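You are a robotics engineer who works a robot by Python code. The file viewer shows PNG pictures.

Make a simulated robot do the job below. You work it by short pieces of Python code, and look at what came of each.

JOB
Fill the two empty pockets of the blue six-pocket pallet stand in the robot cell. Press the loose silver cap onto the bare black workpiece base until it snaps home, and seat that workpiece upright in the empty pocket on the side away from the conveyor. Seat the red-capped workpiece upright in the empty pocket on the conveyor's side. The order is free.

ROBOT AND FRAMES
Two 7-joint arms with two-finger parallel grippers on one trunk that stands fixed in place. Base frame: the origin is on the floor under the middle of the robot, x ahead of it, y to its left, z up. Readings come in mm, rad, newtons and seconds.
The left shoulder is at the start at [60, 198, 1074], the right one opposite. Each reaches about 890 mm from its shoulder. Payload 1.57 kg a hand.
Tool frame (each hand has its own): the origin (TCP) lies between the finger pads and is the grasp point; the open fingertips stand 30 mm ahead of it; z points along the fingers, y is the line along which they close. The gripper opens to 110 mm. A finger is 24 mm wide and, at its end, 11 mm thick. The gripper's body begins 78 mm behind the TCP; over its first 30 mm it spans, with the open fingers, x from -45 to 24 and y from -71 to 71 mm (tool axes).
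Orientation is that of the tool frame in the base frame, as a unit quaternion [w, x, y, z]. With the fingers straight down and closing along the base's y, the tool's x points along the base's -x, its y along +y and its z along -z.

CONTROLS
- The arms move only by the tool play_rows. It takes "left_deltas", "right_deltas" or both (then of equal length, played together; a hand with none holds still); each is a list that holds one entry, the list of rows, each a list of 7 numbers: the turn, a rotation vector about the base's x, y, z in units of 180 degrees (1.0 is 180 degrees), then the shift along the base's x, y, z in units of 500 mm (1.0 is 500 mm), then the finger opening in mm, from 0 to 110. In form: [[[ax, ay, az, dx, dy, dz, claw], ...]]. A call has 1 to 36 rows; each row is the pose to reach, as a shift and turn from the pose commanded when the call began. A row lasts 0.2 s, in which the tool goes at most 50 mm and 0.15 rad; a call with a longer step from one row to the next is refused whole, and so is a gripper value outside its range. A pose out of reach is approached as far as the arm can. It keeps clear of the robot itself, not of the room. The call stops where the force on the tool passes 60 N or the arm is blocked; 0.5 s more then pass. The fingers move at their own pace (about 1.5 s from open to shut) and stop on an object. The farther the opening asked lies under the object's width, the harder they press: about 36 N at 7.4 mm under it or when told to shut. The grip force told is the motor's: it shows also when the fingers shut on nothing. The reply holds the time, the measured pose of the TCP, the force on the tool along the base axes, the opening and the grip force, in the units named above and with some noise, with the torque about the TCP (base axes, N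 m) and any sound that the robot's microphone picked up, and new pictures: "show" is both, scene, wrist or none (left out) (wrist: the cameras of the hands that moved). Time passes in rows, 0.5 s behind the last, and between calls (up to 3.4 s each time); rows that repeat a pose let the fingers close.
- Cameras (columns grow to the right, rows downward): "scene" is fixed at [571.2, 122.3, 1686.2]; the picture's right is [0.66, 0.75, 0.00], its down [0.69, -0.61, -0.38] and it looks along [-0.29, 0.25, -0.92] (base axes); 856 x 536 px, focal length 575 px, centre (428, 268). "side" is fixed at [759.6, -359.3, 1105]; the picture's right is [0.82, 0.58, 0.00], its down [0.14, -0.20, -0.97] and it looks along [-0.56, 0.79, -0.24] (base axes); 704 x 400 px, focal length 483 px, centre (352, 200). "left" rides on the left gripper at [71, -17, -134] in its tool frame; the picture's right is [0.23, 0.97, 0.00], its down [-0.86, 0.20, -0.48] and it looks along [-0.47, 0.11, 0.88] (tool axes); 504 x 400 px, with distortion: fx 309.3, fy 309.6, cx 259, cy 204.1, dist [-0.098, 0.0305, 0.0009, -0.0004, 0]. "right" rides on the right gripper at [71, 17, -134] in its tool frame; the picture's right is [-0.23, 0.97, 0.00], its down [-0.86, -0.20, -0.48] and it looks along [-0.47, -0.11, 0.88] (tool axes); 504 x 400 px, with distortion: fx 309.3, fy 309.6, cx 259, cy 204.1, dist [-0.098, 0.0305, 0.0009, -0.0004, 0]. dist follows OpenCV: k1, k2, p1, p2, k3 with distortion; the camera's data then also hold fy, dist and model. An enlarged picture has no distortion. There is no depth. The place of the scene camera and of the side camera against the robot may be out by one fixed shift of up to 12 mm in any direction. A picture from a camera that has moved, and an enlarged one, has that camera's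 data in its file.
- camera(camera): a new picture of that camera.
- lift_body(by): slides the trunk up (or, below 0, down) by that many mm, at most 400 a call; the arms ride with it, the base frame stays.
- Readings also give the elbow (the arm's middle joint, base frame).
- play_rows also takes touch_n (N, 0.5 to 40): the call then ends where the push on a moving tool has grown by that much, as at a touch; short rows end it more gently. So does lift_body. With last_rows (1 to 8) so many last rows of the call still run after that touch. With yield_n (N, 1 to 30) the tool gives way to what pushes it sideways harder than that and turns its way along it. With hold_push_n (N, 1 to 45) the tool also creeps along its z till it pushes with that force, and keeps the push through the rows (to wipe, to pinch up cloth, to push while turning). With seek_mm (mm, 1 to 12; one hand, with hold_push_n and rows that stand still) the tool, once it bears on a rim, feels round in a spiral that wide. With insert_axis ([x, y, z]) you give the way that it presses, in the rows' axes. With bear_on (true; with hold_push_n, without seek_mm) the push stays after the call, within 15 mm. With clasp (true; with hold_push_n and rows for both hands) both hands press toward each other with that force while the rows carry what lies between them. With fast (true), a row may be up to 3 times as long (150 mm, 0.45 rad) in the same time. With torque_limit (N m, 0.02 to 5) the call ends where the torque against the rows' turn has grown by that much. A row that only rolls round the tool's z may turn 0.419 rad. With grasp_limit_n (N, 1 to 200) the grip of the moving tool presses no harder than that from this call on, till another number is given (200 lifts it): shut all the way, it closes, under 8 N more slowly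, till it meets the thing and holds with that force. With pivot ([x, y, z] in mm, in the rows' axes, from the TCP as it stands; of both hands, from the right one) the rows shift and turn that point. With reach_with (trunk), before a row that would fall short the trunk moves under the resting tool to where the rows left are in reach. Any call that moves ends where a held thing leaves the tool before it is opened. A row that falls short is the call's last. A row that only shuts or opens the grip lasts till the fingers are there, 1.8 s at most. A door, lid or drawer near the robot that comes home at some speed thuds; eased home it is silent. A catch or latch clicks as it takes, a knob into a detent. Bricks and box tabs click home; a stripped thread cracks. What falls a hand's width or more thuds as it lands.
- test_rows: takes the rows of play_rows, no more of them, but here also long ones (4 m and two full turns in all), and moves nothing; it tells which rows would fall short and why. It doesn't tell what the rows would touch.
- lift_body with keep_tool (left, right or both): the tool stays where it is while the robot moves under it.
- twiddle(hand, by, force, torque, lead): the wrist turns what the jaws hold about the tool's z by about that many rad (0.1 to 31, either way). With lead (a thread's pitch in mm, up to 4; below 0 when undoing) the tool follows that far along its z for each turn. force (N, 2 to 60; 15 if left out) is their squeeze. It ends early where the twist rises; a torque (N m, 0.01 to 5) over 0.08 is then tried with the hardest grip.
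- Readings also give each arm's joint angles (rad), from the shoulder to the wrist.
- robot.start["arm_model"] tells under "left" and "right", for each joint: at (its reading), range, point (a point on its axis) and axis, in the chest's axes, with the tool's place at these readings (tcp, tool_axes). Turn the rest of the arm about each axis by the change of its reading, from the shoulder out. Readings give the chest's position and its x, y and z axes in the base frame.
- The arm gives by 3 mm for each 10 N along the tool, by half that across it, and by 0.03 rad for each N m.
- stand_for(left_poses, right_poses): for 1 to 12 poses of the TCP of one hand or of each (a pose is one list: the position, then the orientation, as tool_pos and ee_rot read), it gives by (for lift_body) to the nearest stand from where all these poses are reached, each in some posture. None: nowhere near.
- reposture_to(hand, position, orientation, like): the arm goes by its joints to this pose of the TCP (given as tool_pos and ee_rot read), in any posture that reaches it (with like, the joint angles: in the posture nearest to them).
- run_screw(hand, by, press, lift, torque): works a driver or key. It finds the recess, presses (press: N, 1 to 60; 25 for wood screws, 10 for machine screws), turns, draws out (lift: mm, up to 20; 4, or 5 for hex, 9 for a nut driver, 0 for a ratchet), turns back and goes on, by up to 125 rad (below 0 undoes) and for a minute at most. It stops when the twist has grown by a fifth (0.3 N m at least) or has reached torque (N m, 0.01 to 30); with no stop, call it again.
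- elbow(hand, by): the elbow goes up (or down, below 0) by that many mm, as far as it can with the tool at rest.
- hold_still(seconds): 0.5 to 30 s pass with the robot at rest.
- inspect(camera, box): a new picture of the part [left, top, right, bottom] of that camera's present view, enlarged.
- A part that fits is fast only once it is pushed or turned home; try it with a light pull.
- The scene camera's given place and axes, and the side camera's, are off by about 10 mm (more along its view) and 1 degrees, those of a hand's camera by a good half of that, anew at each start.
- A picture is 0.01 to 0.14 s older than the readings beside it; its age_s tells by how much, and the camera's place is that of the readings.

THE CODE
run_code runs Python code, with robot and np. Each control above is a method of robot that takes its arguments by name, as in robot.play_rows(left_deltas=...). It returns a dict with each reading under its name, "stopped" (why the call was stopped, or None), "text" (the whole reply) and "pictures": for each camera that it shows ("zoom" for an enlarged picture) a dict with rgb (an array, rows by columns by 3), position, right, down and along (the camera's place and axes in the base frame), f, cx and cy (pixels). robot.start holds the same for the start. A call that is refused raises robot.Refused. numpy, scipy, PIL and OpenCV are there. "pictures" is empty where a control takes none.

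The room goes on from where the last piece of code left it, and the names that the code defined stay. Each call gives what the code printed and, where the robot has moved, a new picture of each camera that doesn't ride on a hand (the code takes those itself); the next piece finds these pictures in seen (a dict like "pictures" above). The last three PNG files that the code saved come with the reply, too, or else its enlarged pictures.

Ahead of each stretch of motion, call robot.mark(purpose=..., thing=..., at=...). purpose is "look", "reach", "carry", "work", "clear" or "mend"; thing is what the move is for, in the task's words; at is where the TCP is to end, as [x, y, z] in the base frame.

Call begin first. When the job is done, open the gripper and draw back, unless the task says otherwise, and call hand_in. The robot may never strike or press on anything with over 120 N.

Request:
begin()

```text
The code runs in /workdir/runs/start0.
time: 0.0
left_tool_pos: [306.5, 436.7, 1043.5]
left_ee_rot: [0.0, 0.0, 1.0, -0.001]
left_wrist_force: [0.3, -1.2, 0.7]
left_wrist_torque: [-0.01, 0.04, 0.0]
left_gripper_width: 110.0
left_grasp_force: 0.1
left_joint angles: [0.578, -0.274, 0.028, 2.026, -0.309, 1.218, -0.468]
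left_elbow: [21.9, 275.6, 1367.8]
right_tool_pos: [386.2, 60.3, 1064.0]
right_ee_rot: [0.0, -0.002, 1.0, -0.001]
right_wrist_force: [-0.9, -0.5, 0.7]
right_wrist_torque: [0.02, -0.01, 0.0]
right_gripper_width: 109.9
right_grasp_force: 0.1
right_joint angles: [-0.859, 0.393, -0.096, 1.709, -0.222, 1.293, 0.852]
right_elbow: [161.9, -184.1, 1368.5]
trunk travel left (down, up): [-522.0, 68.0]
chest position: [1.4, 1.4, 1074.0]
chest axes: [[1.0, 0.0004, -0.0008], [-0.0004, 1.0, -0.001], [0.0008, 0.001, 1.0]]
at 0 s; pictures: scene, side
```

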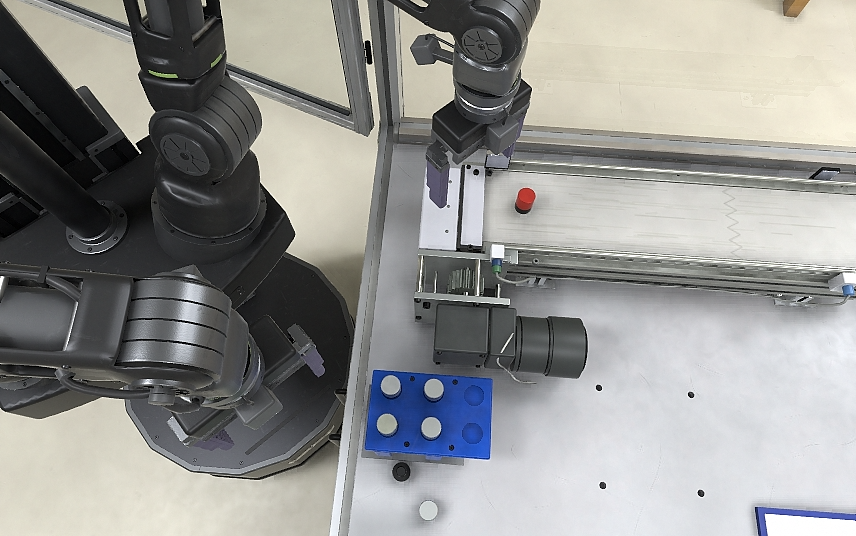

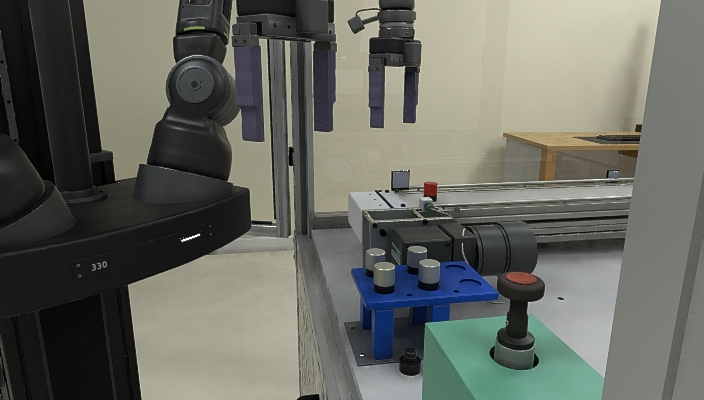

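```python
from PIL import Image
import json
print(robot.start.keys())
for k,v in robot.start['pictures'].items():
    print(k,{a:b for a,b in v.items() if a!='rgb'})
print(robot.start['arm_model'])
def sv(p,name):
    Image.fromarray(p['rgb']).save(name)
z1=robot.inspect(camera='scene',box=[340,350,520,536])['pictures']['zoom']; sv(z1,'z1.png')
z2=robot.inspect(camera='side',box=[330,220,530,400])['pictures']['zoom']; sv(z2,'z2.png')
z3=robot.inspect(camera='scene',box=[450,150,600,290])['pictures']['zoom']; sv(z3,'z3.png')
for z in (z1,z2,z3): print(z['rgb'].shape,{a:b for a,b in z.items() if a!='rgb'})
```

```text
dict_keys(['stopped', 'text', 'time', 'left_tool_pos', 'left_ee_rot', 'left_wrist_force', 'left_wrist_torque', 'left_gripper_width', 'left_grasp_force', 'left_joint angles', 'left_elbow', 'right_tool_pos', 'right_ee_rot', 'right_wrist_force', 'right_wrist_torque', 'right_gripper_width', 'right_grasp_force', 'right_joint angles', 'right_elbow', 'trunk travel left (down, up)', 'chest position', 'chest axes', 'pictures', 'arm_model'])
scene {'position': array([ 571.2,  122.3, 1686.2]), 'right': array([0.6607, 0.7507, 0.    ]), 'down': array([ 0.6928, -0.6098, -0.3849]), 'along': array([-0.2889,  0.2543, -0.923 ]), 'f': 575.2, 'cx': 428.0, 'cy': 268.0, 'age_s': 0.036}
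right {'position': array([ 316.3,   76.2, 1198.2]), 'right': array([ 2.268e-01,  9.739e-01, -9.000e-04]), 'down': array([ 0.8557, -0.1989,  0.4777]), 'along': array([ 0.465 , -0.1091, -0.8786]), 'f': 309.3, 'cx': 259.0, 'cy': 204.1, 'fy': 309.6, 'dist': array([-0.098 ,  0.0305,  0.0009, -0.0004,  0.    ]), 'model': 'radial', 'age_s': 0.05}
left {'position': array([ 234.5,  418.7, 1176.6]), 'right': array([-2.299e-01,  9.732e-01, -1.000e-04]), 'down': array([0.8549, 0.2021, 0.4778]), 'along': array([ 0.465 ,  0.1098, -0.8785]), 'f': 309.3, 'cx': 259.0, 'cy': 204.1, 'fy': 309.6, 'dist': array([-0.098 ,  0.0305,  0.0009, -0.0004,  0.    ]), 'model': 'radial', 'age_s': 0.041}
side {'position': array([ 759.6, -359.3, 1105. ]), 'right': array([0.8164, 0.5775, 0.    ]), 'down': array([ 0.1414, -0.1999, -0.9696]), 'along': array([-0.5599,  0.7916, -0.2449]), 'f': 483.3, 'cx': 352.0, 'cy': 200.0, 'age_s': 0.048}
{'left': {'at': [0.57735, -0.27437, 0.0274, 2.0258, -0.30892, 1.21772, -0.4674], 'range': [[-2.25147, 2.25147], [-1.46608, 2.05949], [-2.56563, 2.56563], [0.03491, 2.56563], [-2.86234, 2.86234], [-1.41372, 1.41372], [-3.00197, 3.00197]], 'point': [[59.2, 142.5, -150.1], [59.1, 197.3, 0.5], [38.1, 214.9, 88.7], [18.6, 276.3, 297.6], [114.0, 336.8, 292.9], [304.9, 433.3, 214.4], [304.9, 433.4, 144.4]], 'axis': [[-0.0008, 0.342, 0.9397], [-0.5456, 0.7874, -0.287], [0.2278, -0.1902, -0.955], [-0.5232, 0.8032, -0.2848], [-0.8378, -0.4235, 0.3447], [-0.4509, 0.8926, 0.0006], [-0.0008, -0.0011, 1.0]], 'slides': [False, False, False, False, False, False, False], 'tcp': [305.1, 433.5, -28.6], 'tool_axes': [[-1.0, -0.0004, -0.0008], [-0.0004, 1.0, 0.0011], [0.0008, 0.0011, -1.0]]}, 'right': {'at': [-0.85853, 0.39305, -0.09652, 1.70955, -0.22166, 1.29381, 0.85224], 'range': [[-2.25147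, 2.25147], [-1.46608, 2.05949], [-2.56563, 2.56563], [0.03491, 2.56563], [-2.86234, 2.86234], [-1.41372, 1.41372], [-3.00197, 3.00197]], 'point': [[59.2, -144.4, -150.4], [59.1, -199.5, 0.1], [82.2, -203.7, 89.5], [160.3, -187.3, 293.0], [240.4, -107.6, 297.7], [384.6, 57.4, 235.7], [384.7, 57.5, 165.7]], 'axis': [[0.0008, 0.3438, -0.939], [-0.7571, 0.6137, 0.2241], [0.2495, -0.0455, 0.9673], [-0.6953, 0.6868, 0.2116], [0.6331, 0.7247, -0.2722], [-0.7531, 0.6579, 0.0], [0.0008, 0.001, -1.0]], 'slides': [False, False, False, False, False, False, False], 'tcp': [384.8, 57.7, -7.3], 'tool_axes': [[-1.0, -0.0005, -0.0008], [-0.0005, 1.0, 0.001], [0.0008, 0.001, -1.0]]}}
(536, 856, 3) {'position': array([ 571.2,  122.3, 1686.2]), 'right': array([0.6607, 0.7507, 0.    ]), 'down': array([ 0.6928, -0.6098, -0.3849]), 'along': array([-0.2889,  0.2543, -0.923 ]), 'f': 1657.7, 'cx': 422.2, 'cy': -236.3, 'age_s': 0.036}
(400, 704, 3) {'position': array([ 759.6, -359.3, 1105. ]), 'right': array([0.8164, 0.5775, 0.    ]), 'down': array([ 0.1414, -0.1999, -0.9696]), 'along': array([-0.5599,  0.7916, -0.2449]), 'f': 1074.1, 'cx': 178.7, 'cy': -44.4, 'age_s': 0.048}
(536, 856, 3) {'position': array([ 571.2,  122.3, 1686.2]), 'right': array([0.6607, 0.7507, 0.    ]), 'down': array([ 0.6928, -0.6098, -0.3849]), 'along': array([-0.2889,  0.2543, -0.923 ]), 'f': 2202.4, 'cx': 56.6, 'cy': 451.8, 'age_s': 0.036}
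at 0 s; pictures: z1.png, z2.png, z3.png
```

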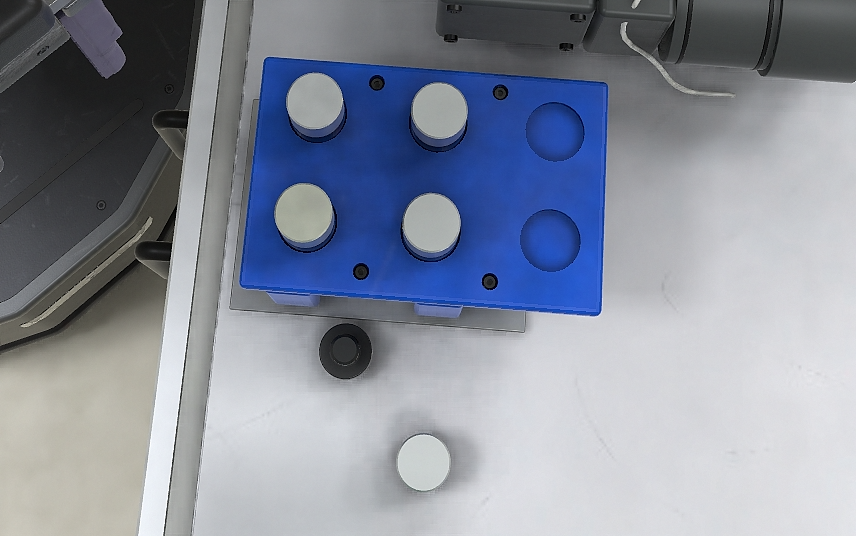

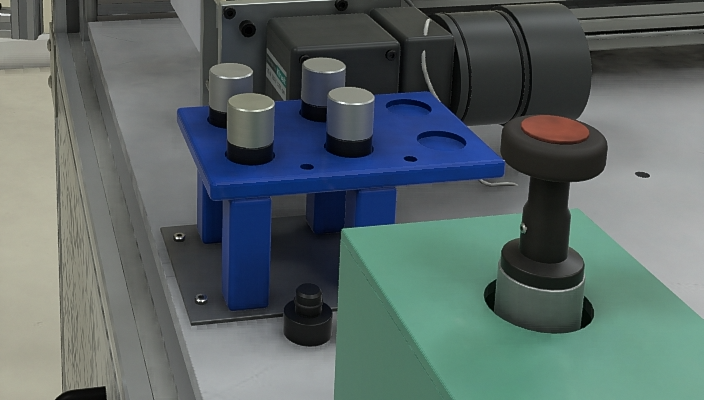

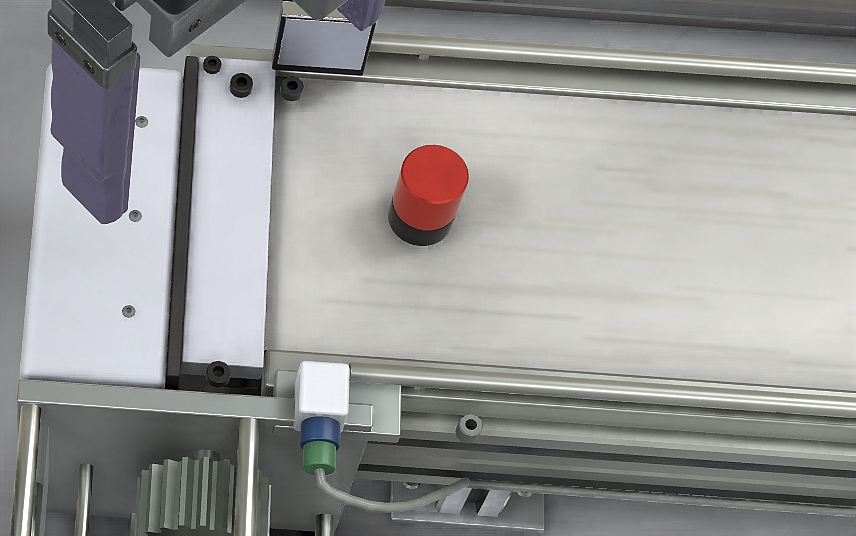

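```python
P0=robot.start['pictures']
Image.fromarray(P0['left']['rgb']).resize((1008,800),Image.LANCZOS).save('l.png')
Image.fromarray(P0['right']['rgb']).resize((1008,800),Image.LANCZOS).save('r.png')
z4=robot.inspect(camera='side',box=[380,160,480,220])['pictures']['zoom']; sv(z4,'z4.png')
```

```text
at 0 s; pictures: l.png, r.png, z4.png
```

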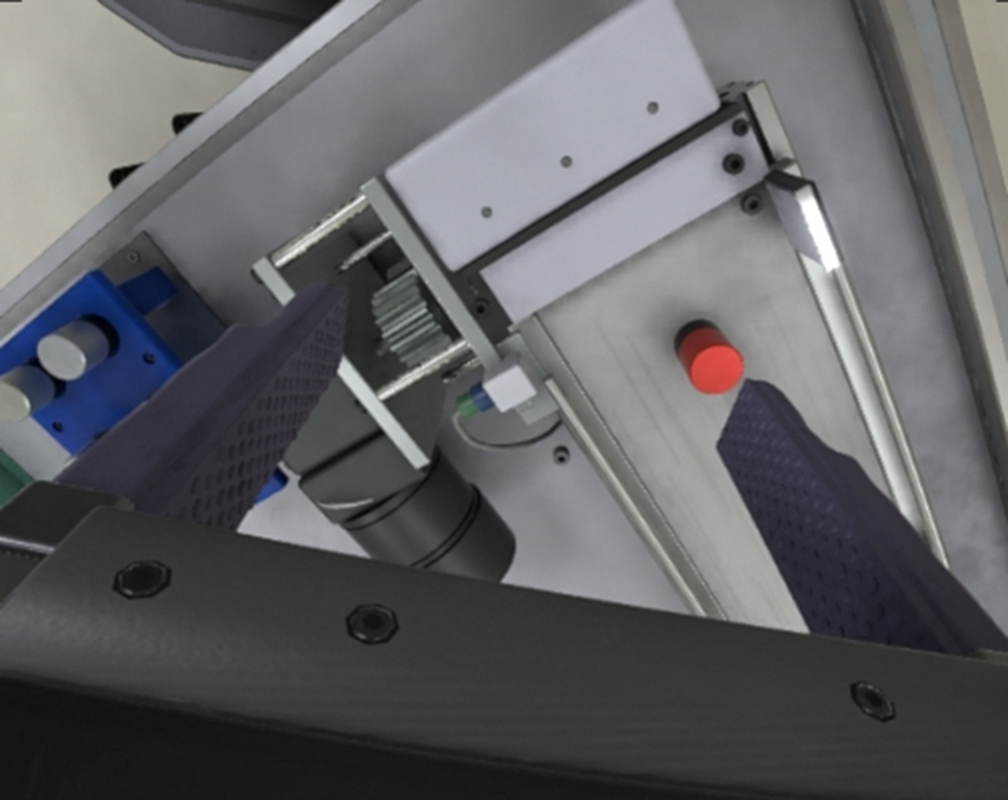

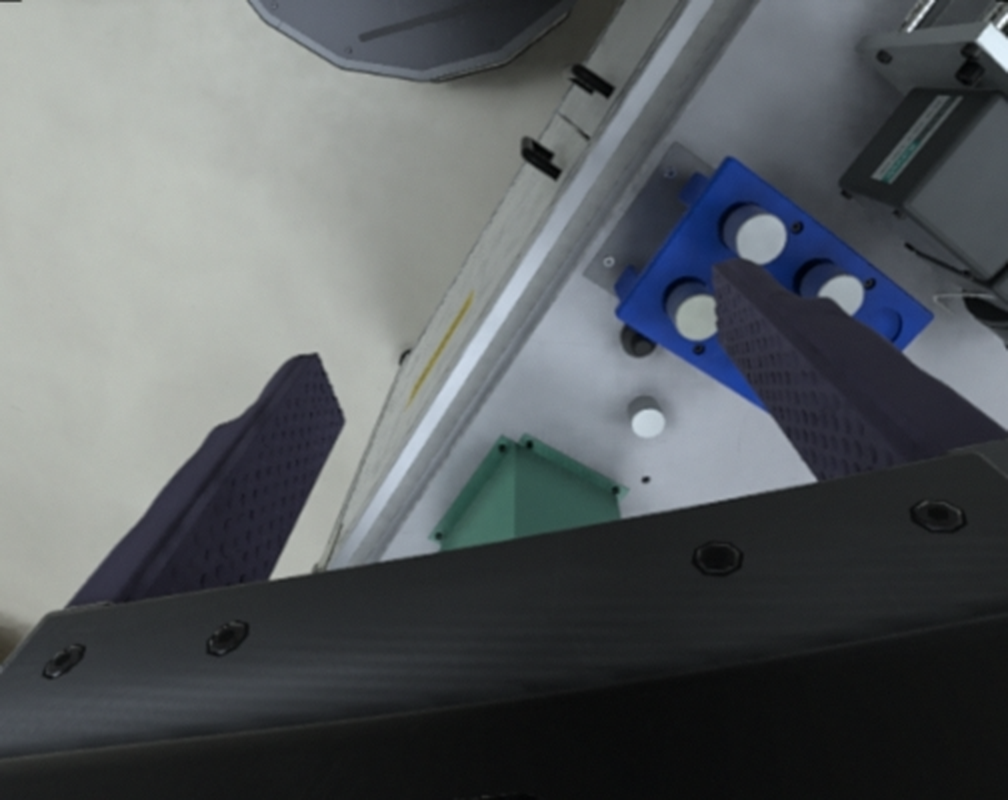

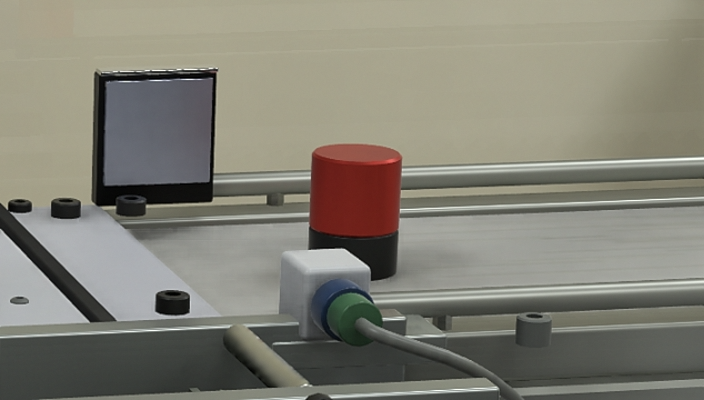

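```python
Z={}
def zoom(cam,box,name):
    z=robot.inspect(camera=cam,box=box)['pictures']['zoom']; Z[name]=z; z['cam']=cam; sv(z,name+'.png')
    print(name,z['rgb'].shape,z['f'],z['cx'],z['cy']); return z
Z['z1']=z1;Z['z2']=z2;Z['z3']=z3;Z['z4']=z4
z1['cam']='scene';z3['cam']='scene';z2['cam']='side';z4['cam']='side'
zoom('right',[280,50,480,250],'r1')
zoom('left',[0,100,160,260],'l1')
zoom('left',[220,30,440,250],'l2')
```

```text
r1 (396, 504, 3) 575.4 12.7 306.3
l1 (396, 504, 3) 717.3 652.9 258.4
l2 (396, 504, 3) 527.0 122.5 314.8
at 0 s; pictures: r1.png, l1.png, l2.png
```

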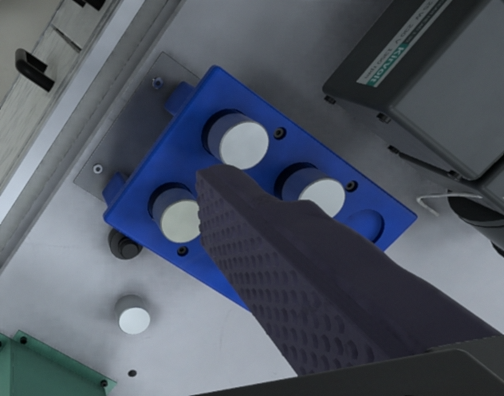

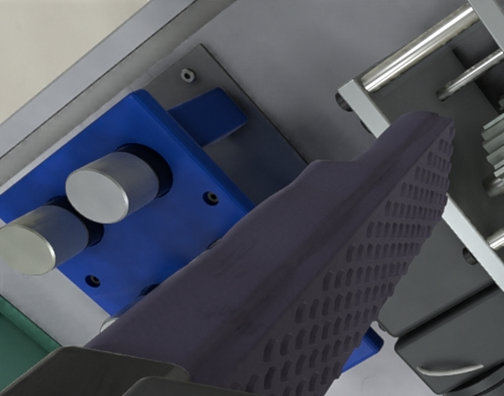

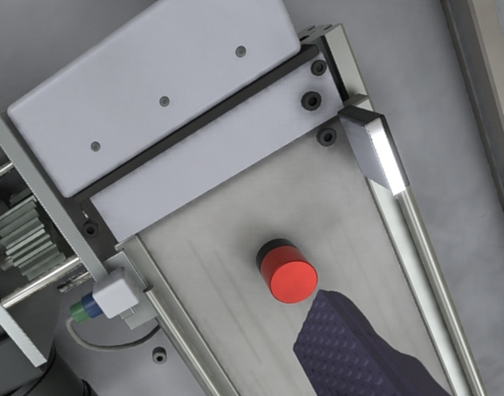

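```python
zoom('scene',[355,362,505,468],'s1')
zoom('scene',[350,445,493,535],'s2')
zoom('side',[340,235,510,320],'d1')
```

```text
s1 (536, 856, 3) 2908.8 417.9 -475.3
s2 (536, 856, 3) 3425.9 466.7 -1054.1
d1 (400, 704, 3) 2001.6 49.7 -120.9
at 0 s; pictures: s1.png, s2.png, d1.png
```

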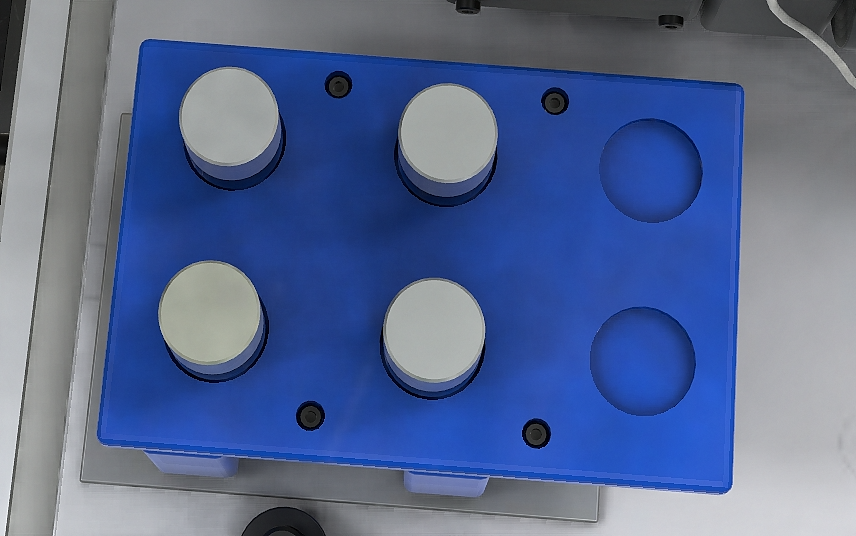

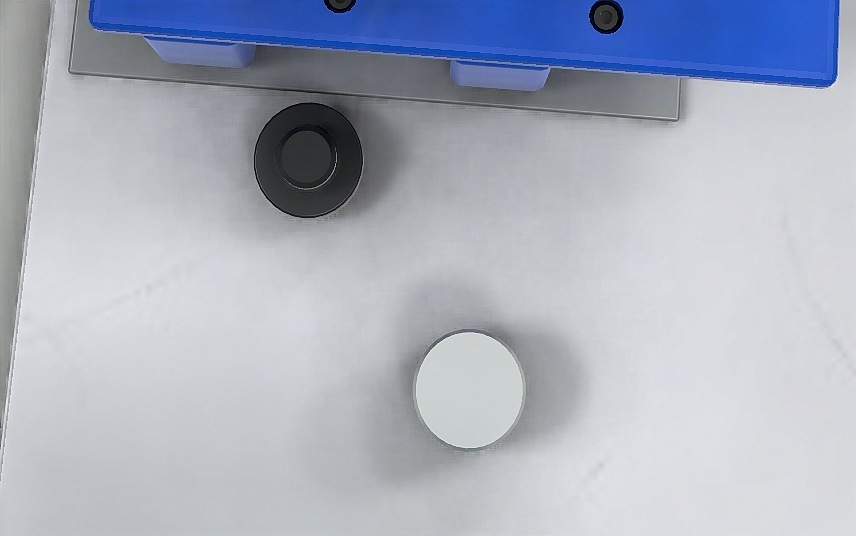

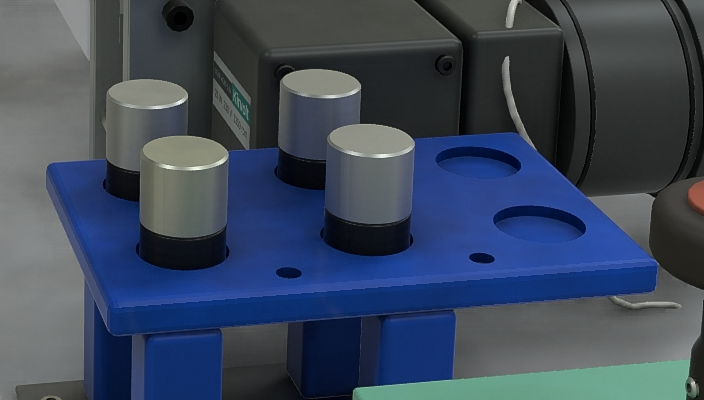

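```python
zoom('side',[335,318,455,386],'d2')
zoom('side',[225,40,435,160],'d3')
zoom('scene',[150,300,360,470],'s3')
```

```text
d2 (400, 704, 3) 2835.6 99.7 -691.7
d3 (400, 704, 3) 1611.2 425.3 533.3
s3 (536, 856, 3) 1813.7 973.5 -100.9
at 0 s; pictures: d2.png, d3.png, s3.png
```

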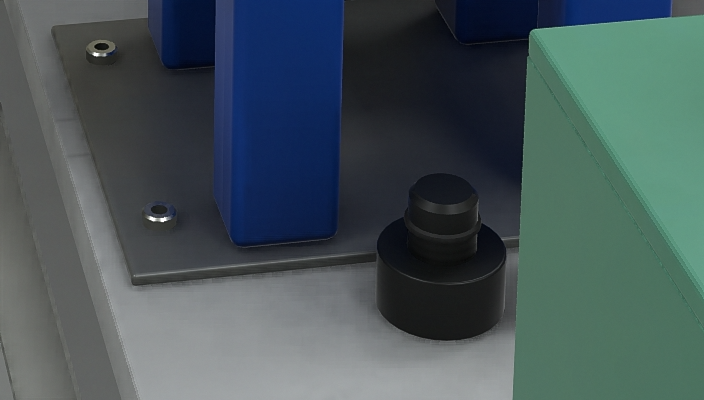

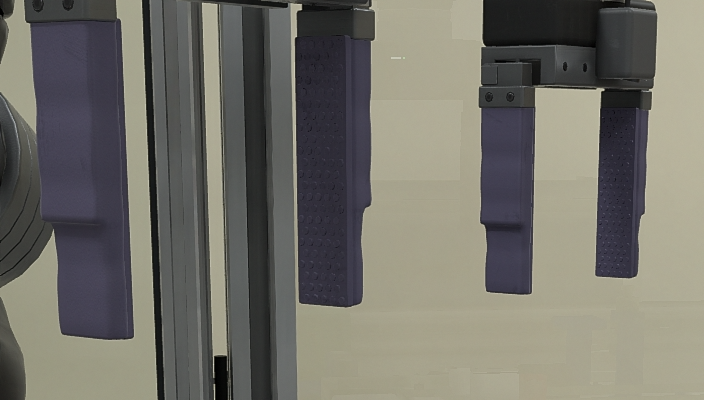

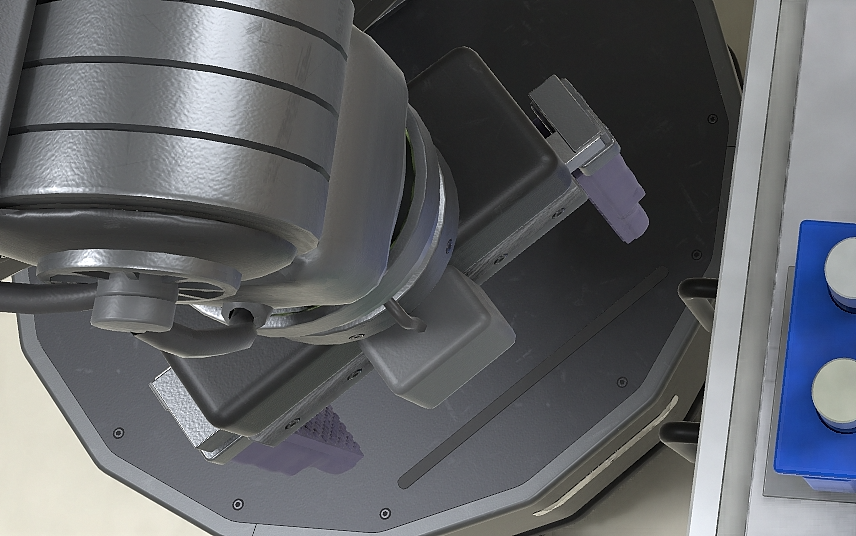

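```python
from scipy.spatial.transform import Rotation as Rot
from scipy.optimize import least_squares
def q2R(q): return Rot.from_quat([q[1],q[2],q[3],q[0]]).as_matrix()
def camR(p):
    R=np.array([p['right'],p['down'],p['along']]).T
    U,_,Vt=np.linalg.svd(R); return U@Vt
def proj(p,X,c=np.zeros(6)):
    R0=camR(p); R=R0@Rot.from_rotvec(c[:3]).as_matrix(); t=np.array(p['position'])+R0@c[3:]
    x=(np.atleast_2d(X)-t)@R
    u=x[:,0]/x[:,2]; v=x[:,1]/x[:,2]
    if 'dist' in p and p['dist'] is not None:
        k1,k2,p1,p2,k3=p['dist']; r2=u*u+v*v; s=1+k1*r2+k2*r2**2+k3*r2**3
        u,v=u*s+2*p1*u*v+p2*(r2+2*u*u), v*s+p1*(r2+2*v*v)+2*p2*u*v
    return np.c_[p['f']*u+p['cx'],p.get('fy',p['f'])*v+p['cy']].squeeze()
def ray(p,uv,c=np.zeros(6)):
    R0=camR(p); R=R0@Rot.from_rotvec(c[:3]).as_matrix(); t=np.array(p['position'])+R0@c[3:]
    if 'dist' in p and p['dist'] is not None:
        import cv2
        K=np.array([[p['f'],0,p['cx']],[0,p['fy'],p['cy']],[0,0,1]])
        n=cv2.undistortPoints(np.array([[uv]],float),K,np.array(p['dist']))[0,0]
    else: n=[(uv[0]-p['cx'])/p['f'],(uv[1]-p['cy'])/p['f']]
    d=R@np.array([n[0],n[1],1]); return t,d/np.linalg.norm(d)
def tri(obs,C=None):
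    A=np.zeros((3,3));b=np.zeros(3)
    for n,uv in obs.items():
        t,d=ray(Z[n],uv,C[Z[n]['cam']] if C else np.zeros(6)); M=np.eye(3)-np.outer(d,d);A+=M;b+=M@t
    return np.linalg.solve(A,b)
OBS={
'A':{'s1':(229.5,116.5),'d1':(147,94),'r1':(244.5,145),'l1':(96.5,196)},
'B':{'s1':(448,133.5),'d1':(320,84)},
'C':{'s1':(210,313),'d1':(184.5,154),'l1':(25,250)},
'D':{'s1':(434.5,330),'d1':(370.5,141.5)},
'PE':{'s1':(651,170.5),'d1':(478.5,162)},
'PF':{'s1':(642.5,361),'d1':(540,224)},
'h1':{'s1':(338.5,85),'r1':(280,133),'l1':(210.5,198.5)},
'h2':{'s1':(555,101),'r1':(351.5,185.5)},
'h3':{'s1':(310,415.5),'d1':(289,272.5),'r1':(183,250),'l1':(93,281)},
'h4':{'s1':(536.5,433),'d1':(482,258)},
'ps1':{'r1':(157,82),'l1':(186.5,76),'d2':(101,47)},
'ps2':{'r1':(97.5,169),'d2':(159,209.5)},
'base':{'d2':(443,189),'s2':(306,155)},
'cap':{'r1':(134,320.5),'s2':(469.5,390)},
'red':{'z3':(434.5,174.5),'z4':(357,154),'l2':(294,282)},
'c1':{'z3':(142,121.5),'l2':(240.5,51.5)},
'c2':{'z3':(135.5,216),'l2':(164.5,101)},
'c3':{'z3':(128.5,311),'l2':(96,146),'z4':(19.5,299)},
'c4':{'z3':(212,63),'l2':(319,68),'z4':(20,203)},
'c5':{'z3':(241.5,82),'l2':(312,102),'z4':(65.5,202)},
'c6':{'z3':(291,86),'l2':(327.5,137),'z4':(131,199)},
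'c7':{'z3':(218,371),'l2':(90,229),'z4':(172.5,295)},
}
for k,o in OBS.items():
    X=tri(o); print(k,X.round(1),{n:(proj(Z[n],X)-uv).round(1).tolist() for n,uv in o.items()})
for h in ('right','left'):
    R=q2R(robot.start[h+'_ee_rot']);t=np.array(robot.start[h+'_tool_pos'])
    for y in (-66,-55,55,66):
        for x in (-12,12):
            X=t+R@np.array([x,y,30]); print(h,x,y,proj(Z['d3'],X).round(1),proj(Z['s3' if h=='right' else 'z3'],X).round(1),(proj(P0[h],X)*2).round(1))
```

```text
A [418.9 189.6 866.7] {'s1': [10.1, 9.0], 'd1': [16.4, -0.9], 'r1': [4.3, -2.7], 'l1': [-15.5, -16.7]}
B [458.  231.7 865.6] {'s1': [-3.9, -1.7], 'd1': [3.5, 0.4]}
C [456.2 152.9 866.7] {'s1': [14.5, 3.6], 'd1': [17.1, -4.1], 'l1': [-13.8, -16.9]}
D [496.  193.5 865.4] {'s1': [-2.8, -1.3], 'd1': [2.7, 0.3]}
PE [500.6 273.4 832.8] {'s1': [-3.8, -1.9], 'd1': [3.5, 0.3]}
PF [538.5 235.1 832.6] {'s1': [-2.5, -1.4], 'd1': [2.5, 0.2]}
h1 [428.6 223.9 832.9] {'s1': [18.2, 10.4], 'r1': [6.1, -0.4], 'l1': [-10.7, -12.9]}
h2 [469.8 264.2 837.5] {'s1': [-1.6, 5.9], 'r1': [2.7, -1.7]}
h3 [492.4 156.8 833.8] {'s1': [14.9, 6.7], 'd1': [16.8, -2.5], 'r1': [3.5, -1.3], 'l1': [-14.6, -15.6]}
h4 [533.3 199.4 832.6] {'s1': [-1.9, -1.0], 'd1': [1.9, 0.2]}
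ps1 [396.2 168.  751.6] {'r1': [3.7, 0.5], 'l1': [-12.6, -14.3], 'd2': [30.0, 6.1]}
ps2 [445.8 111.1 755.3] {'r1': [-2.4, -1.8], 'd2': [9.9, -3.2]}
base [506.4 125.7 773.7] {'d2': [-0.7, -0.1], 's2': [0.5, 0.2]}
cap [574.3 120.4 779.3] {'r1': [0.1, -0.0], 's2': [-0.3, 0.4]}
red [332.3 539.7 896.3] {'z3': [0.8, -5.2], 'z4': [22.7, -8.8], 'l2': [-6.9, -11.9]}
c1 [229.1 476.4 876.7] {'z3': [8.2, -2.3], 'l2': [-4.9, -5.3]}
c2 [260.5 445.  874.2] {'z3': [9.4, -2.0], 'l2': [-5.2, -5.8]}
c3 [288.4 412.6 868.6] {'z3': [3.3, -0.3], 'l2': [-6.1, -14.0], 'z4': [23.5, -3.7]}
c4 [222.4 519.6 868.2] {'z3': [0.6, -0.4], 'l2': [-4.0, -15.0], 'z4': [22.7, -3.8]}
c5 [238.8 521.5 870.7] {'z3': [0.5, -0.7], 'l2': [-4.4, -14.7], 'z4': [23.4, -4.8]}
c6 [254.2 536.5 871.2] {'z3': [0.9, -2.0], 'l2': [-5.1, -13.4], 'z4': [22.3, -5.5]}
c7 [334.7 419.2 876.1] {'z3': [3.1, -1.1], 'l2': [-5.6, -12.3], 'z4': [22.9, -6.4]}
right -12 -66 [132.9 362.2] [357.7 512.3] [322.6 434.7]
right 12 -66 [ 78.8 356. ] [318.4 457.6] [292.5 366.6]
right -12 -55 [157.9 358.2] [384.5 489.9] [355.4 427.6]
right 12 -55 [104.1 352.3] [345.1 435.7] [326.9 358.5]
right -12 55 [368.  324.8] [639.6 276.5] [713. 352.]
right 12 55 [317.3 320.5] [599.2 226.8] [705.1 273.4]
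right -12 66 [385.7 322. ] [663.9 256.2] [750.3 344.2]
right 12 66 [335.3 317.8] [623.4 206.9] [744.7 264.9]
left -12 -66 [542.1 305.6] [113.2 255. ] [290.1 353.9]
left 12 -66 [503.6 302.8] [ 67.  208.8] [295.8 275.1]
left -12 -55 [552.9 303.8] [136.9 236.3] [327.6 361.6]
left 12 -55 [514.6 301.1] [ 90.7 190.4] [335.6 283.5]
left -12 55 [649.6 287.8] [364.9  56.7] [684.6 435.9]
left 12 55 [613.5 285.6] [318.3  14.1] [713.3 367.4]
left -12 66 [658.3 286.4] [386.8  39.5] [717.2 442.7]
left 12 66 [622.4 284.2] [340.1  -2.9] [747.5 375.4]
at 0 s; pictures: none, as the robot has not moved
```

```python
a=zoom('right',[115,160,199,226],'rf1');b=zoom('right',[325,115,409,181],'rf2')
c=zoom('left',[125,125,209,191],'lf1');d=zoom('left',[335,175,419,241],'lf2')
im=np.vstack([np.hstack([a['rgb'],b['rgb']]),np.hstack([c['rgb'],d['rgb']])])
zoom('scene',[400,130,540,220],'s4')
zoom('side',[232,95,342,157],'d4')
Image.fromarray((255*(im/255.)**0.6).astype(np.uint8)).save('ff.png')
```

```text
rf1 (396, 504, 3) 1790.6 852.6 263.7
rf2 (396, 504, 3) 1763.4 -378.6 526.1
lf1 (396, 504, 3) 1790.6 794.3 470.1
lf2 (396, 504, 3) 1772.4 -438.2 175.2
s4 (536, 856, 3) 3425.9 177.9 821.9
d4 (400, 704, 3) 3093.4 768.0 673.6
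at 0 s; pictures: s4.png, d4.png, ff.png
```

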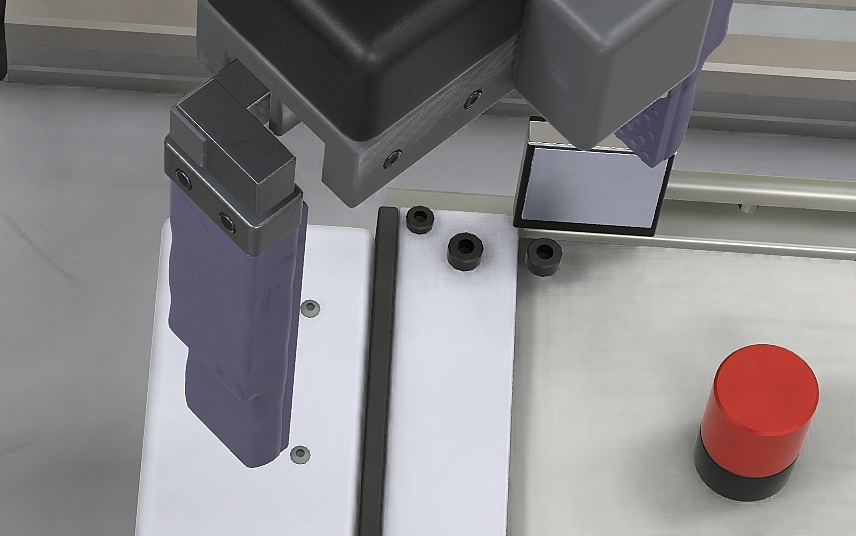

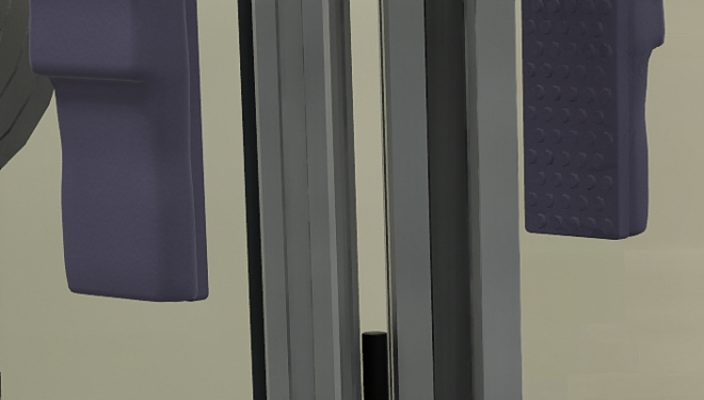

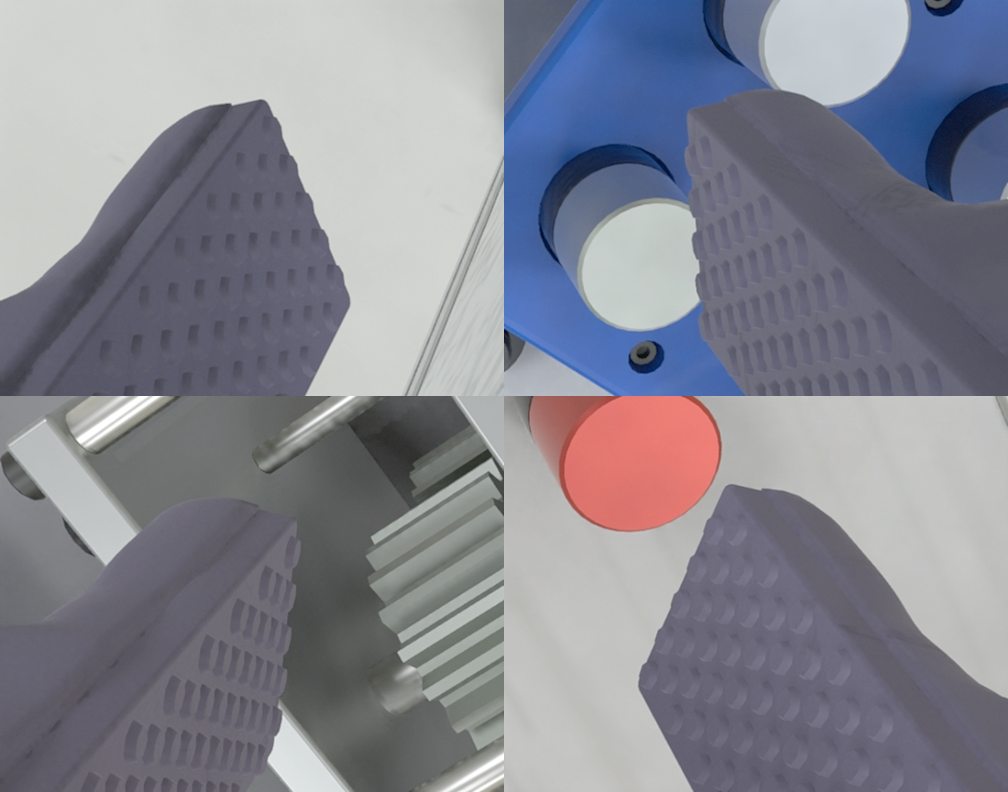

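```python
def pose(r,h): return np.array(r[h+'_tool_pos'],float), q2R(r[h+'_ee_rot'])
S0={h:pose(robot.start,h)+(110.,) for h in('left','right')}
FOBS=[('rf1',S0['right'],1,-1,(265,99)),('rf1',S0['right'],-1,-1,(350,302)),('rf2',S0['right'],1,1,(183,110)),('rf2',S0['right'],-1,1,(198,338)),
('lf1',S0['left'],1,-1,(297,120)),('lf1',S0['left'],-1,-1,(281,341)),('lf2',S0['left'],1,1,(224,88)),('lf2',S0['left'],-1,1,(135,290)),
('d4',S0['right'],1,1,(526,232)),('d4',S0['right'],-1,1,(620,240)),('d4',S0['right'],-1,-1,(208,298)),
('d3',S0['left'],1,1,(596,275)),('d3',S0['left'],-1,1,(631,278)),('d3',S0['left'],-1,-1,(531.5,293)),
('s4',S0['left'],-1,1,(650,168)),('s4',S0['left'],-1,-1,(289,448)),('s3',S0['right'],-1,1,(628,244)),('s3',S0['right'],-1,-1,(363,455))]
OBS['C']['rf2']=(650-504,265); OBS['red']['lf2']=(640.5-504,460-396)
CAMS=['scene','side','left','right']
LEVEL=[['A','B','C','D'],['PE','PF','h1','h2','h3','h4'],['ps1','ps2'],['c1','c2','c3']]
def BA(verbose=True):
    names=list(OBS); X0=np.array([tri(OBS[k]) for k in names])
    def unpack(x):
        return {c:x[6*i:6*i+6] for i,c in enumerate(CAMS)},x[24:27],dict(zip(names,x[27:].reshape(-1,3)))
    def res(x,show=False):
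        C,g,X=unpack(x); r=[]
        for c in CAMS:
            s=1 if c in('scene','side') else .55
            r+=list(C[c][:3]/(0.012*s))+list(C[c][3:]/(np.array([7,7,10])*s))
        r+=list((g-[12,55,30])/[1,2,1.5])
        for k in names:
            e={}
            for n,uv in OBS[k].items():
                p=Z[n]; d=proj(p,X[k],C[p['cam']])-uv; e[n]=d.round(1).tolist()
                dist=np.linalg.norm(X[k]-p['position'])
                r+=list(d/np.hypot(0.7,0.3*p['f']/dist))
            if show: print(k,X[k].round(1),e)
        for n,(t,R,w),sx,sy,uv in FOBS:
            p=Z[n]; Y=t+R@np.array([sx*g[0],sy*(g[1]-55+w/2),g[2]]); d=proj(p,Y,C[p['cam']])-uv
            if show: print(n,d.round(1),end=';')
            r+=list(d/np.hypot(1,0.5*p['f']/np.linalg.norm(Y-p['position'])))
        for L in LEVEL:
            z=np.array([X[k][2] for k in L]); r+=list((z-z.mean())/0.2)
        return np.array(r)
    x0=np.r_[np.zeros(24),12,55,30,X0.ravel()]
    s=least_squares(res,x0,loss='soft_l1',x_scale='jac',f_scale=2)
    C,g,X=unpack(s.x)
    if verbose:
        res(s.x,True); print()
        for c in CAMS: print(c,np.degrees(C[c][:3]).round(2),C[c][3:].round(1))
        print(g,s.cost)
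        sd=np.sqrt(np.diag(np.linalg.inv(s.jac.T@s.jac))); print('sd',{k:v.round(1).tolist() for k,v in unpack(sd)[2].items() if k in('cap','base','red','PE','PF')})
    return C,g,X
C,g,X=BA()
```

```text
A [426.  187.7 860.6] {'s1': [-0.8, -0.1], 'd1': [0.4, -0.0], 'r1': [-0.3, 0.3], 'l1': [0.5, -0.2]}
B [469.8 231.6 860.5] {'s1': [-0.4, -0.3], 'd1': [0.5, 0.3]}
C [464.4 149.6 860.5] {'s1': [0.2, -0.3], 'd1': [0.9, -1.1], 'l1': [0.0, -0.0], 'rf2': [-1.4, -0.3]}
D [508.  193.4 860.5] {'s1': [-0.5, -0.1], 'd1': [0.5, -0.2]}
PE [512.4 274.3 827.3] {'s1': [0.1, -0.2], 'd1': [-0.0, 0.6]}
PF [550.6 236.1 827.3] {'s1': [0.3, 0.1], 'd1': [-0.3, 0.2]}
h1 [433.9 221.  827.2] {'s1': [0.0, 0.1], 'r1': [0.2, -0.1], 'l1': [-0.1, -0.1]}
h2 [479.  266.3 827.2] {'s1': [-0.2, 0.2], 'r1': [0.3, 0.0]}
h3 [500.3 154.7 827.2] {'s1': [0.6, -0.3], 'd1': [-0.1, -0.3], 'r1': [-0.2, 0.3], 'l1': [-0.4, -0.2]}
h4 [545.6 200.  827.3] {'s1': [0.1, 0.0], 'd1': [-0.1, 0.1]}
ps1 [401.6 165.5 746. ] {'r1': [0.4, 0.4], 'l1': [-0.1, -0.0], 'd2': [-0.4, -0.2]}
ps2 [454.9 112.6 746. ] {'r1': [-0.0, -0.3], 'd2': [0.2, 0.3]}
base [519.4 125.8 767.8] {'d2': [-0.3, -0.0], 's2': [0.3, 0.1]}
cap [587.7 121.3 764.7] {'r1': [0.3, -0.1], 's2': [-0.2, 0.2]}
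red [339.2 538.7 888.4] {'z3': [0.3, -0.8], 'z4': [0.2, 0.1], 'l2': [-0.6, -0.3], 'lf2': [-0.1, 0.0]}
c1 [231.1 474.2 861.9] {'z3': [-0.4, 0.1], 'l2': [0.3, 0.2]}
c2 [263.7 441.7 861.9] {'z3': [-0.3, -0.3], 'l2': [0.0, 0.4]}
c3 [295.4 410.  861.9] {'z3': [0.1, -0.2], 'l2': [-0.1, 0.1], 'z4': [-0.1, 0.3]}
c4 [228.9 517.3 861.4] {'z3': [0.2, 0.4], 'l2': [0.1, -0.2], 'z4': [-0.1, -0.2]}
c5 [245.3 519.4 863.6] {'z3': [0.0, 0.5], 'l2': [0.1, -0.6], 'z4': [0.5, -0.3]}
c6 [260.6 534.8 863.8] {'z3': [0.6, -0.1], 'l2': [-0.3, -0.0], 'z4': [-0.5, 0.0]}
c7 [341.9 416.9 869.1] {'z3': [-0.3, 0.5], 'l2': [0.6, 0.5], 'z4': [-0.5, -0.1]}
rf1 [-0.1  2.7];rf1 [ 0.8 -0.4];rf2 [-1.  -1.3];rf2 [ 3.1 -2.1];lf1 [2.6 1. ];lf1 [-6.2  9.7];lf2 [ 0.8 -0.9];lf2 [ 0.6 -4.5];d4 [-0.9  0.8];d4 [-3.   0.7];d4 [ 0.3 -0.1];d3 [0.3 0.6];d3 [-0.4 -0.1];d3 [ 0.5 -0.5];s4 [1.7 1.1];s4 [-1.7 -1.5];s3 [-0.8 -0.2];s3 [1.4 1.4];
scene [-0.22  0.36 -0.84] [-1.1  6.3 -0.7]
side [-0.1   0.28 -0.3 ] [ 6.1  5.4 -9.7]
left [ 0.89 -0.36 -0.07] [-5.3  0.3  6.3]
right [-0.33 -0.02 -0.04] [0.7 1.2 3.9]
[11.56838497 55.91949392 29.12840044] 20.164757258614408
sd {'PE': [0.8, 0.6, 1.7], 'PF': [0.9, 0.6, 1.7], 'base': [1.1, 0.7, 1.8], 'cap': [1.2, 0.7, 2.5], 'red': [0.6, 0.6, 1.6]}
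at 0 s; pictures: none, as the robot has not moved
```

```python
def onz(n,uv,z):
    p=Z[n]; t,d=ray(p,uv,C[p['cam']]); return t+d*(z-t[2])/d[2]
def zat(n,uv,xy):
    p=Z[n]; t,d=ray(p,uv,C[p['cam']]); s=np.dot(np.array(xy[:2])-t[:2],d[:2])/np.dot(d[:2],d[:2]); return (t+s*d)
def near(n,c,r):
    v=Z[n]['position'][:2]-c[:2]; return c[:2]+r*v/np.linalg.norm(v)
D=lambda a,b:np.linalg.norm(a-b).round(2)
print('cap dia',D(onz('s2',(413,390),764.7),onz('s2',(526,390),764.7)),'D dia',D(onz('s1',(384,330),860),onz('s1',(485.5,330),860)))
print('pocket',D(onz('s1',(590,361),827.3),onz('s1',(695.5,361),827.3)),D(onz('d1',(493.5,223),827.3),onz('d1',(586.5,225),827.3)))
print('base dia',D(onz('s2',(254,160),753),onz('s2',(363.5,160),753)),'ring',D(onz('s2',(276,157),760),onz('s2',(337,157),760)))
b=X['base']
print('base bottom',zat('d2',(440,339),near('d2',b,15)),'shoulder',zat('d2',(441,285),near('d2',b,15)),'ring',zat('d2',(442,236),near('d2',b,8.5)))
print('D cap bottom',zat('d1',(368,224),near('d1',X['D'],15)),'D top edge',zat('d1',(370,159),near('d1',X['D'],15)))
print('pocket floor',zat('d1',(540,217),near('d1',X['PF'],-16)),zat('d1',(540,206),near('d1',X['PF'],-16)))
print('red cap bottom',zat('z4',(354,238),near('z4',X['red'],15)),'bottom',zat('z4',(375,279),near('z4',X['red'],13)),zat('s4',(738,501),near('s4',X['red'],15)))
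for uv in [(143,40),(744,85),(731,493),(97,443)]: print('pallet corner',onz('s1',uv,826).round(1))
for uv in [(69,73),(679,121)]: print('plate corner',onz('s2',uv,742).round(1))
for k in P0: P0[k]['cam']=k; Z['0'+k]=P0[k]
for uv in [(503,437),(527,435),(628,490),(433,537),(515,455),(612,500),(455,535)]: print('green foot',onz('0right',np.array(uv)/2,742).round(1))
zoom('right',[200,180,360,300],'r2')
zoom('side',[400,250,640,400],'d5')
```

```text
cap dia 27.96 D dia 27.94
pocket 30.12 30.75
base dia 28.07 ring 15.53
base bottom [526.86043324 112.74843611 741.18996454] shoulder [526.63608624 112.63414593 754.16467713] ring [523.48936103 118.32507236 761.74446787]
D cap bottom [514.70249963 180.00658607 838.20207477] D top edge [514.36643442 179.84865921 860.40328859]
pocket floor [545.06470367 251.04692924 823.02833753] [544.82038605 250.95711708 827.0390416 ]
red cap bottom [345.92075191 525.22535641 864.95862732] bottom [351.45190454 530.02407929 851.65430794] [348.82493761 526.81521067 853.41535641]
pallet corner [385.6 185.7 826. ]
pallet corner [511.7 312.3 826. ]
pallet corner [593.3 230.9 826. ]
pallet corner [466.7 104.2 826. ]
plate corner [461.7  91.9 742. ]
plate corner [574.7 205.1 742. ]
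green foot [5.871e+02 1.000e-01 7.420e+02]
green foot [589.8  20.6 742. ]
green foot [667.5  97.  742. ]
green foot [680.4 -91.4 742. ]
green foot [607.4   5.9 742. ]
green foot [675.3  81.1 742. ]
green foot [682.7 -70.3 742. ]
r2 (396, 504, 3) 958.0 184.8 84.4
d5 (400, 704, 3) 1288.9 -96.0 -133.3
at 0 s; pictures: r2.png, d5.png
```

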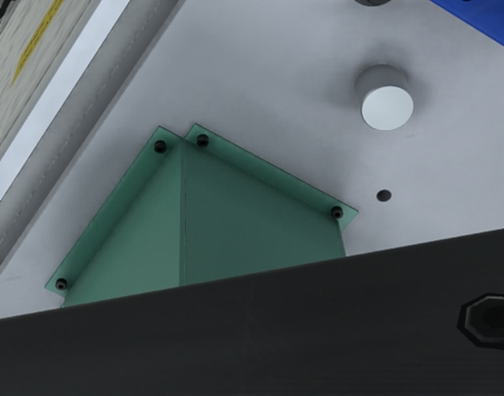

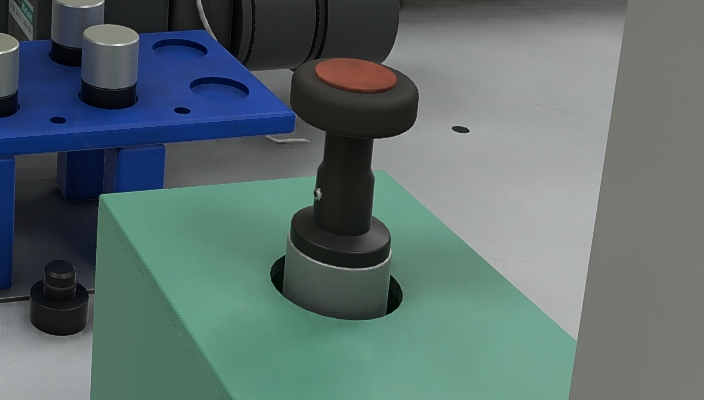

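```python
print('green top',zat('d5',(100,196),[604,6]),zat('d5',(384,171),[675,78]))
U=(X['PF']-X['C']+X['PE']-X['A']);U[2]=0;U/=np.linalg.norm(U);V=np.array([U[1],-U[0],0]);print(U,np.degrees(np.arctan2(U[1],U[0])))
Rdown=np.diag([-1.,1,-1])
def Rz(deg): return Rot.from_euler('z',deg,degrees=True).as_matrix()@Rdown
def R2q(R):
    q=Rot.from_matrix(R).as_quat(); return [q[3],q[0],q[1],q[2]]
last=robot.start
def mkrows(h,pts,R=None,w=None,w0=None,step=40,n=None,rfrac=1.0):
    """smooth path from the present pose through Bezier control points pts"""
    t0,R0=pose(last,h)
    P=np.array([t0]+[np.array(p,float) for p in pts])
    from scipy.special import comb
    s=np.linspace(0,1,400);m=len(P)-1
    B=sum(comb(m,i)*(s**i*(1-s)**(m-i))[:,None]*P[i] for i in range(m+1))
    L=np.r_[0,np.cumsum(np.linalg.norm(np.diff(B,axis=0),axis=1))]
    rv=Rot.from_matrix(R@R0.T).as_rotvec() if R is not None else np.zeros(3)
    if n is None: n=int(max(2,np.ceil(1.5*L[-1]/step),np.ceil(1.5*np.linalg.norm(rv)/0.13/rfrac)))
    rows=[]
    if w0 is None: w0=w
    for i in range(1,n+1):
        a=i/n;a=3*a*a-2*a**3
        p=np.array([np.interp(a*L[-1],L,B[:,k]) for k in range(3)])
        ar=min(1,a/rfrac)
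        rows.append(list(rv*ar/np.pi)+list((p-t0)/500)+[w0+(w-w0)*min(1,i/n*1.3)])
    return [[[float(x) for x in r] for r in rows]]
def show(r,h):
    print('t',r['time'],'stop',r['stopped'],'pos',r[h+'_tool_pos'],'q',r[h+'_ee_rot'],'F',r[h+'_wrist_force'],'T',r[h+'_wrist_torque'],'w',r[h+'_gripper_width'],'g',r[h+'_grasp_force'])
    for l in r['text'].split('\n'):
        if not l.startswith(('left_','right_','time','trunk','chest')): print('  |',l)
def play(h,rows,**kw):
    global last
    last=robot.play_rows(**{h+'_deltas':rows},**kw); show(last,h); return last
RR=Rz(-45)
rows=mkrows('right',[[560,112,1000],[587.7,121.3,825]],RR,50,110,rfrac=0.85)
print(len(rows[0]),robot.test_rows(right_deltas=rows)['text'])
t0,R0=pose(last,'right');rv=Rot.from_matrix(RR@R0.T).as_rotvec()/np.pi
print(robot.test_rows(right_deltas=[[list(rv)+list((np.array(p)-t0)/500)+[50] for p in [(587,121,825),(587,121,775),(519,126,815),(519,126,785),(519,126,920),(550,236,920),(550,236,868),(550,236,950),(470,20,1040)]]])['text'])
t0,R0=pose(last,'left')
for ang in (0,-45):
    rv=Rot.from_matrix(Rz(ang)@R0.T).as_rotvec()/np.pi
    print(robot.test_rows(left_deltas=[[list(rv)+list((np.array(p)-t0)/500)+[50] for p in [(339,539,950),(339,539,898),(339,539,970),(420,400,970)]]])['text'])
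```

```text
green top [596.75720556   2.56694717 884.1778284 ] [671.37830367  77.18508056 884.74864698]
[0.70645946 0.70775351 0.        ] 45.05242743441961
13 every row is in reach
right hand would fall short: row 6, 7, 8, 9 (row 6: joint 6 at its end (1 is at the shoulder); short by 29.0 mm and 0.0 rad; another posture of the arm reaches the last pose; with reach_with the robot looks for a place from which the rows are in reach)
every row is in reach
every row is in reach
at 0 s; pictures: scene, side
```

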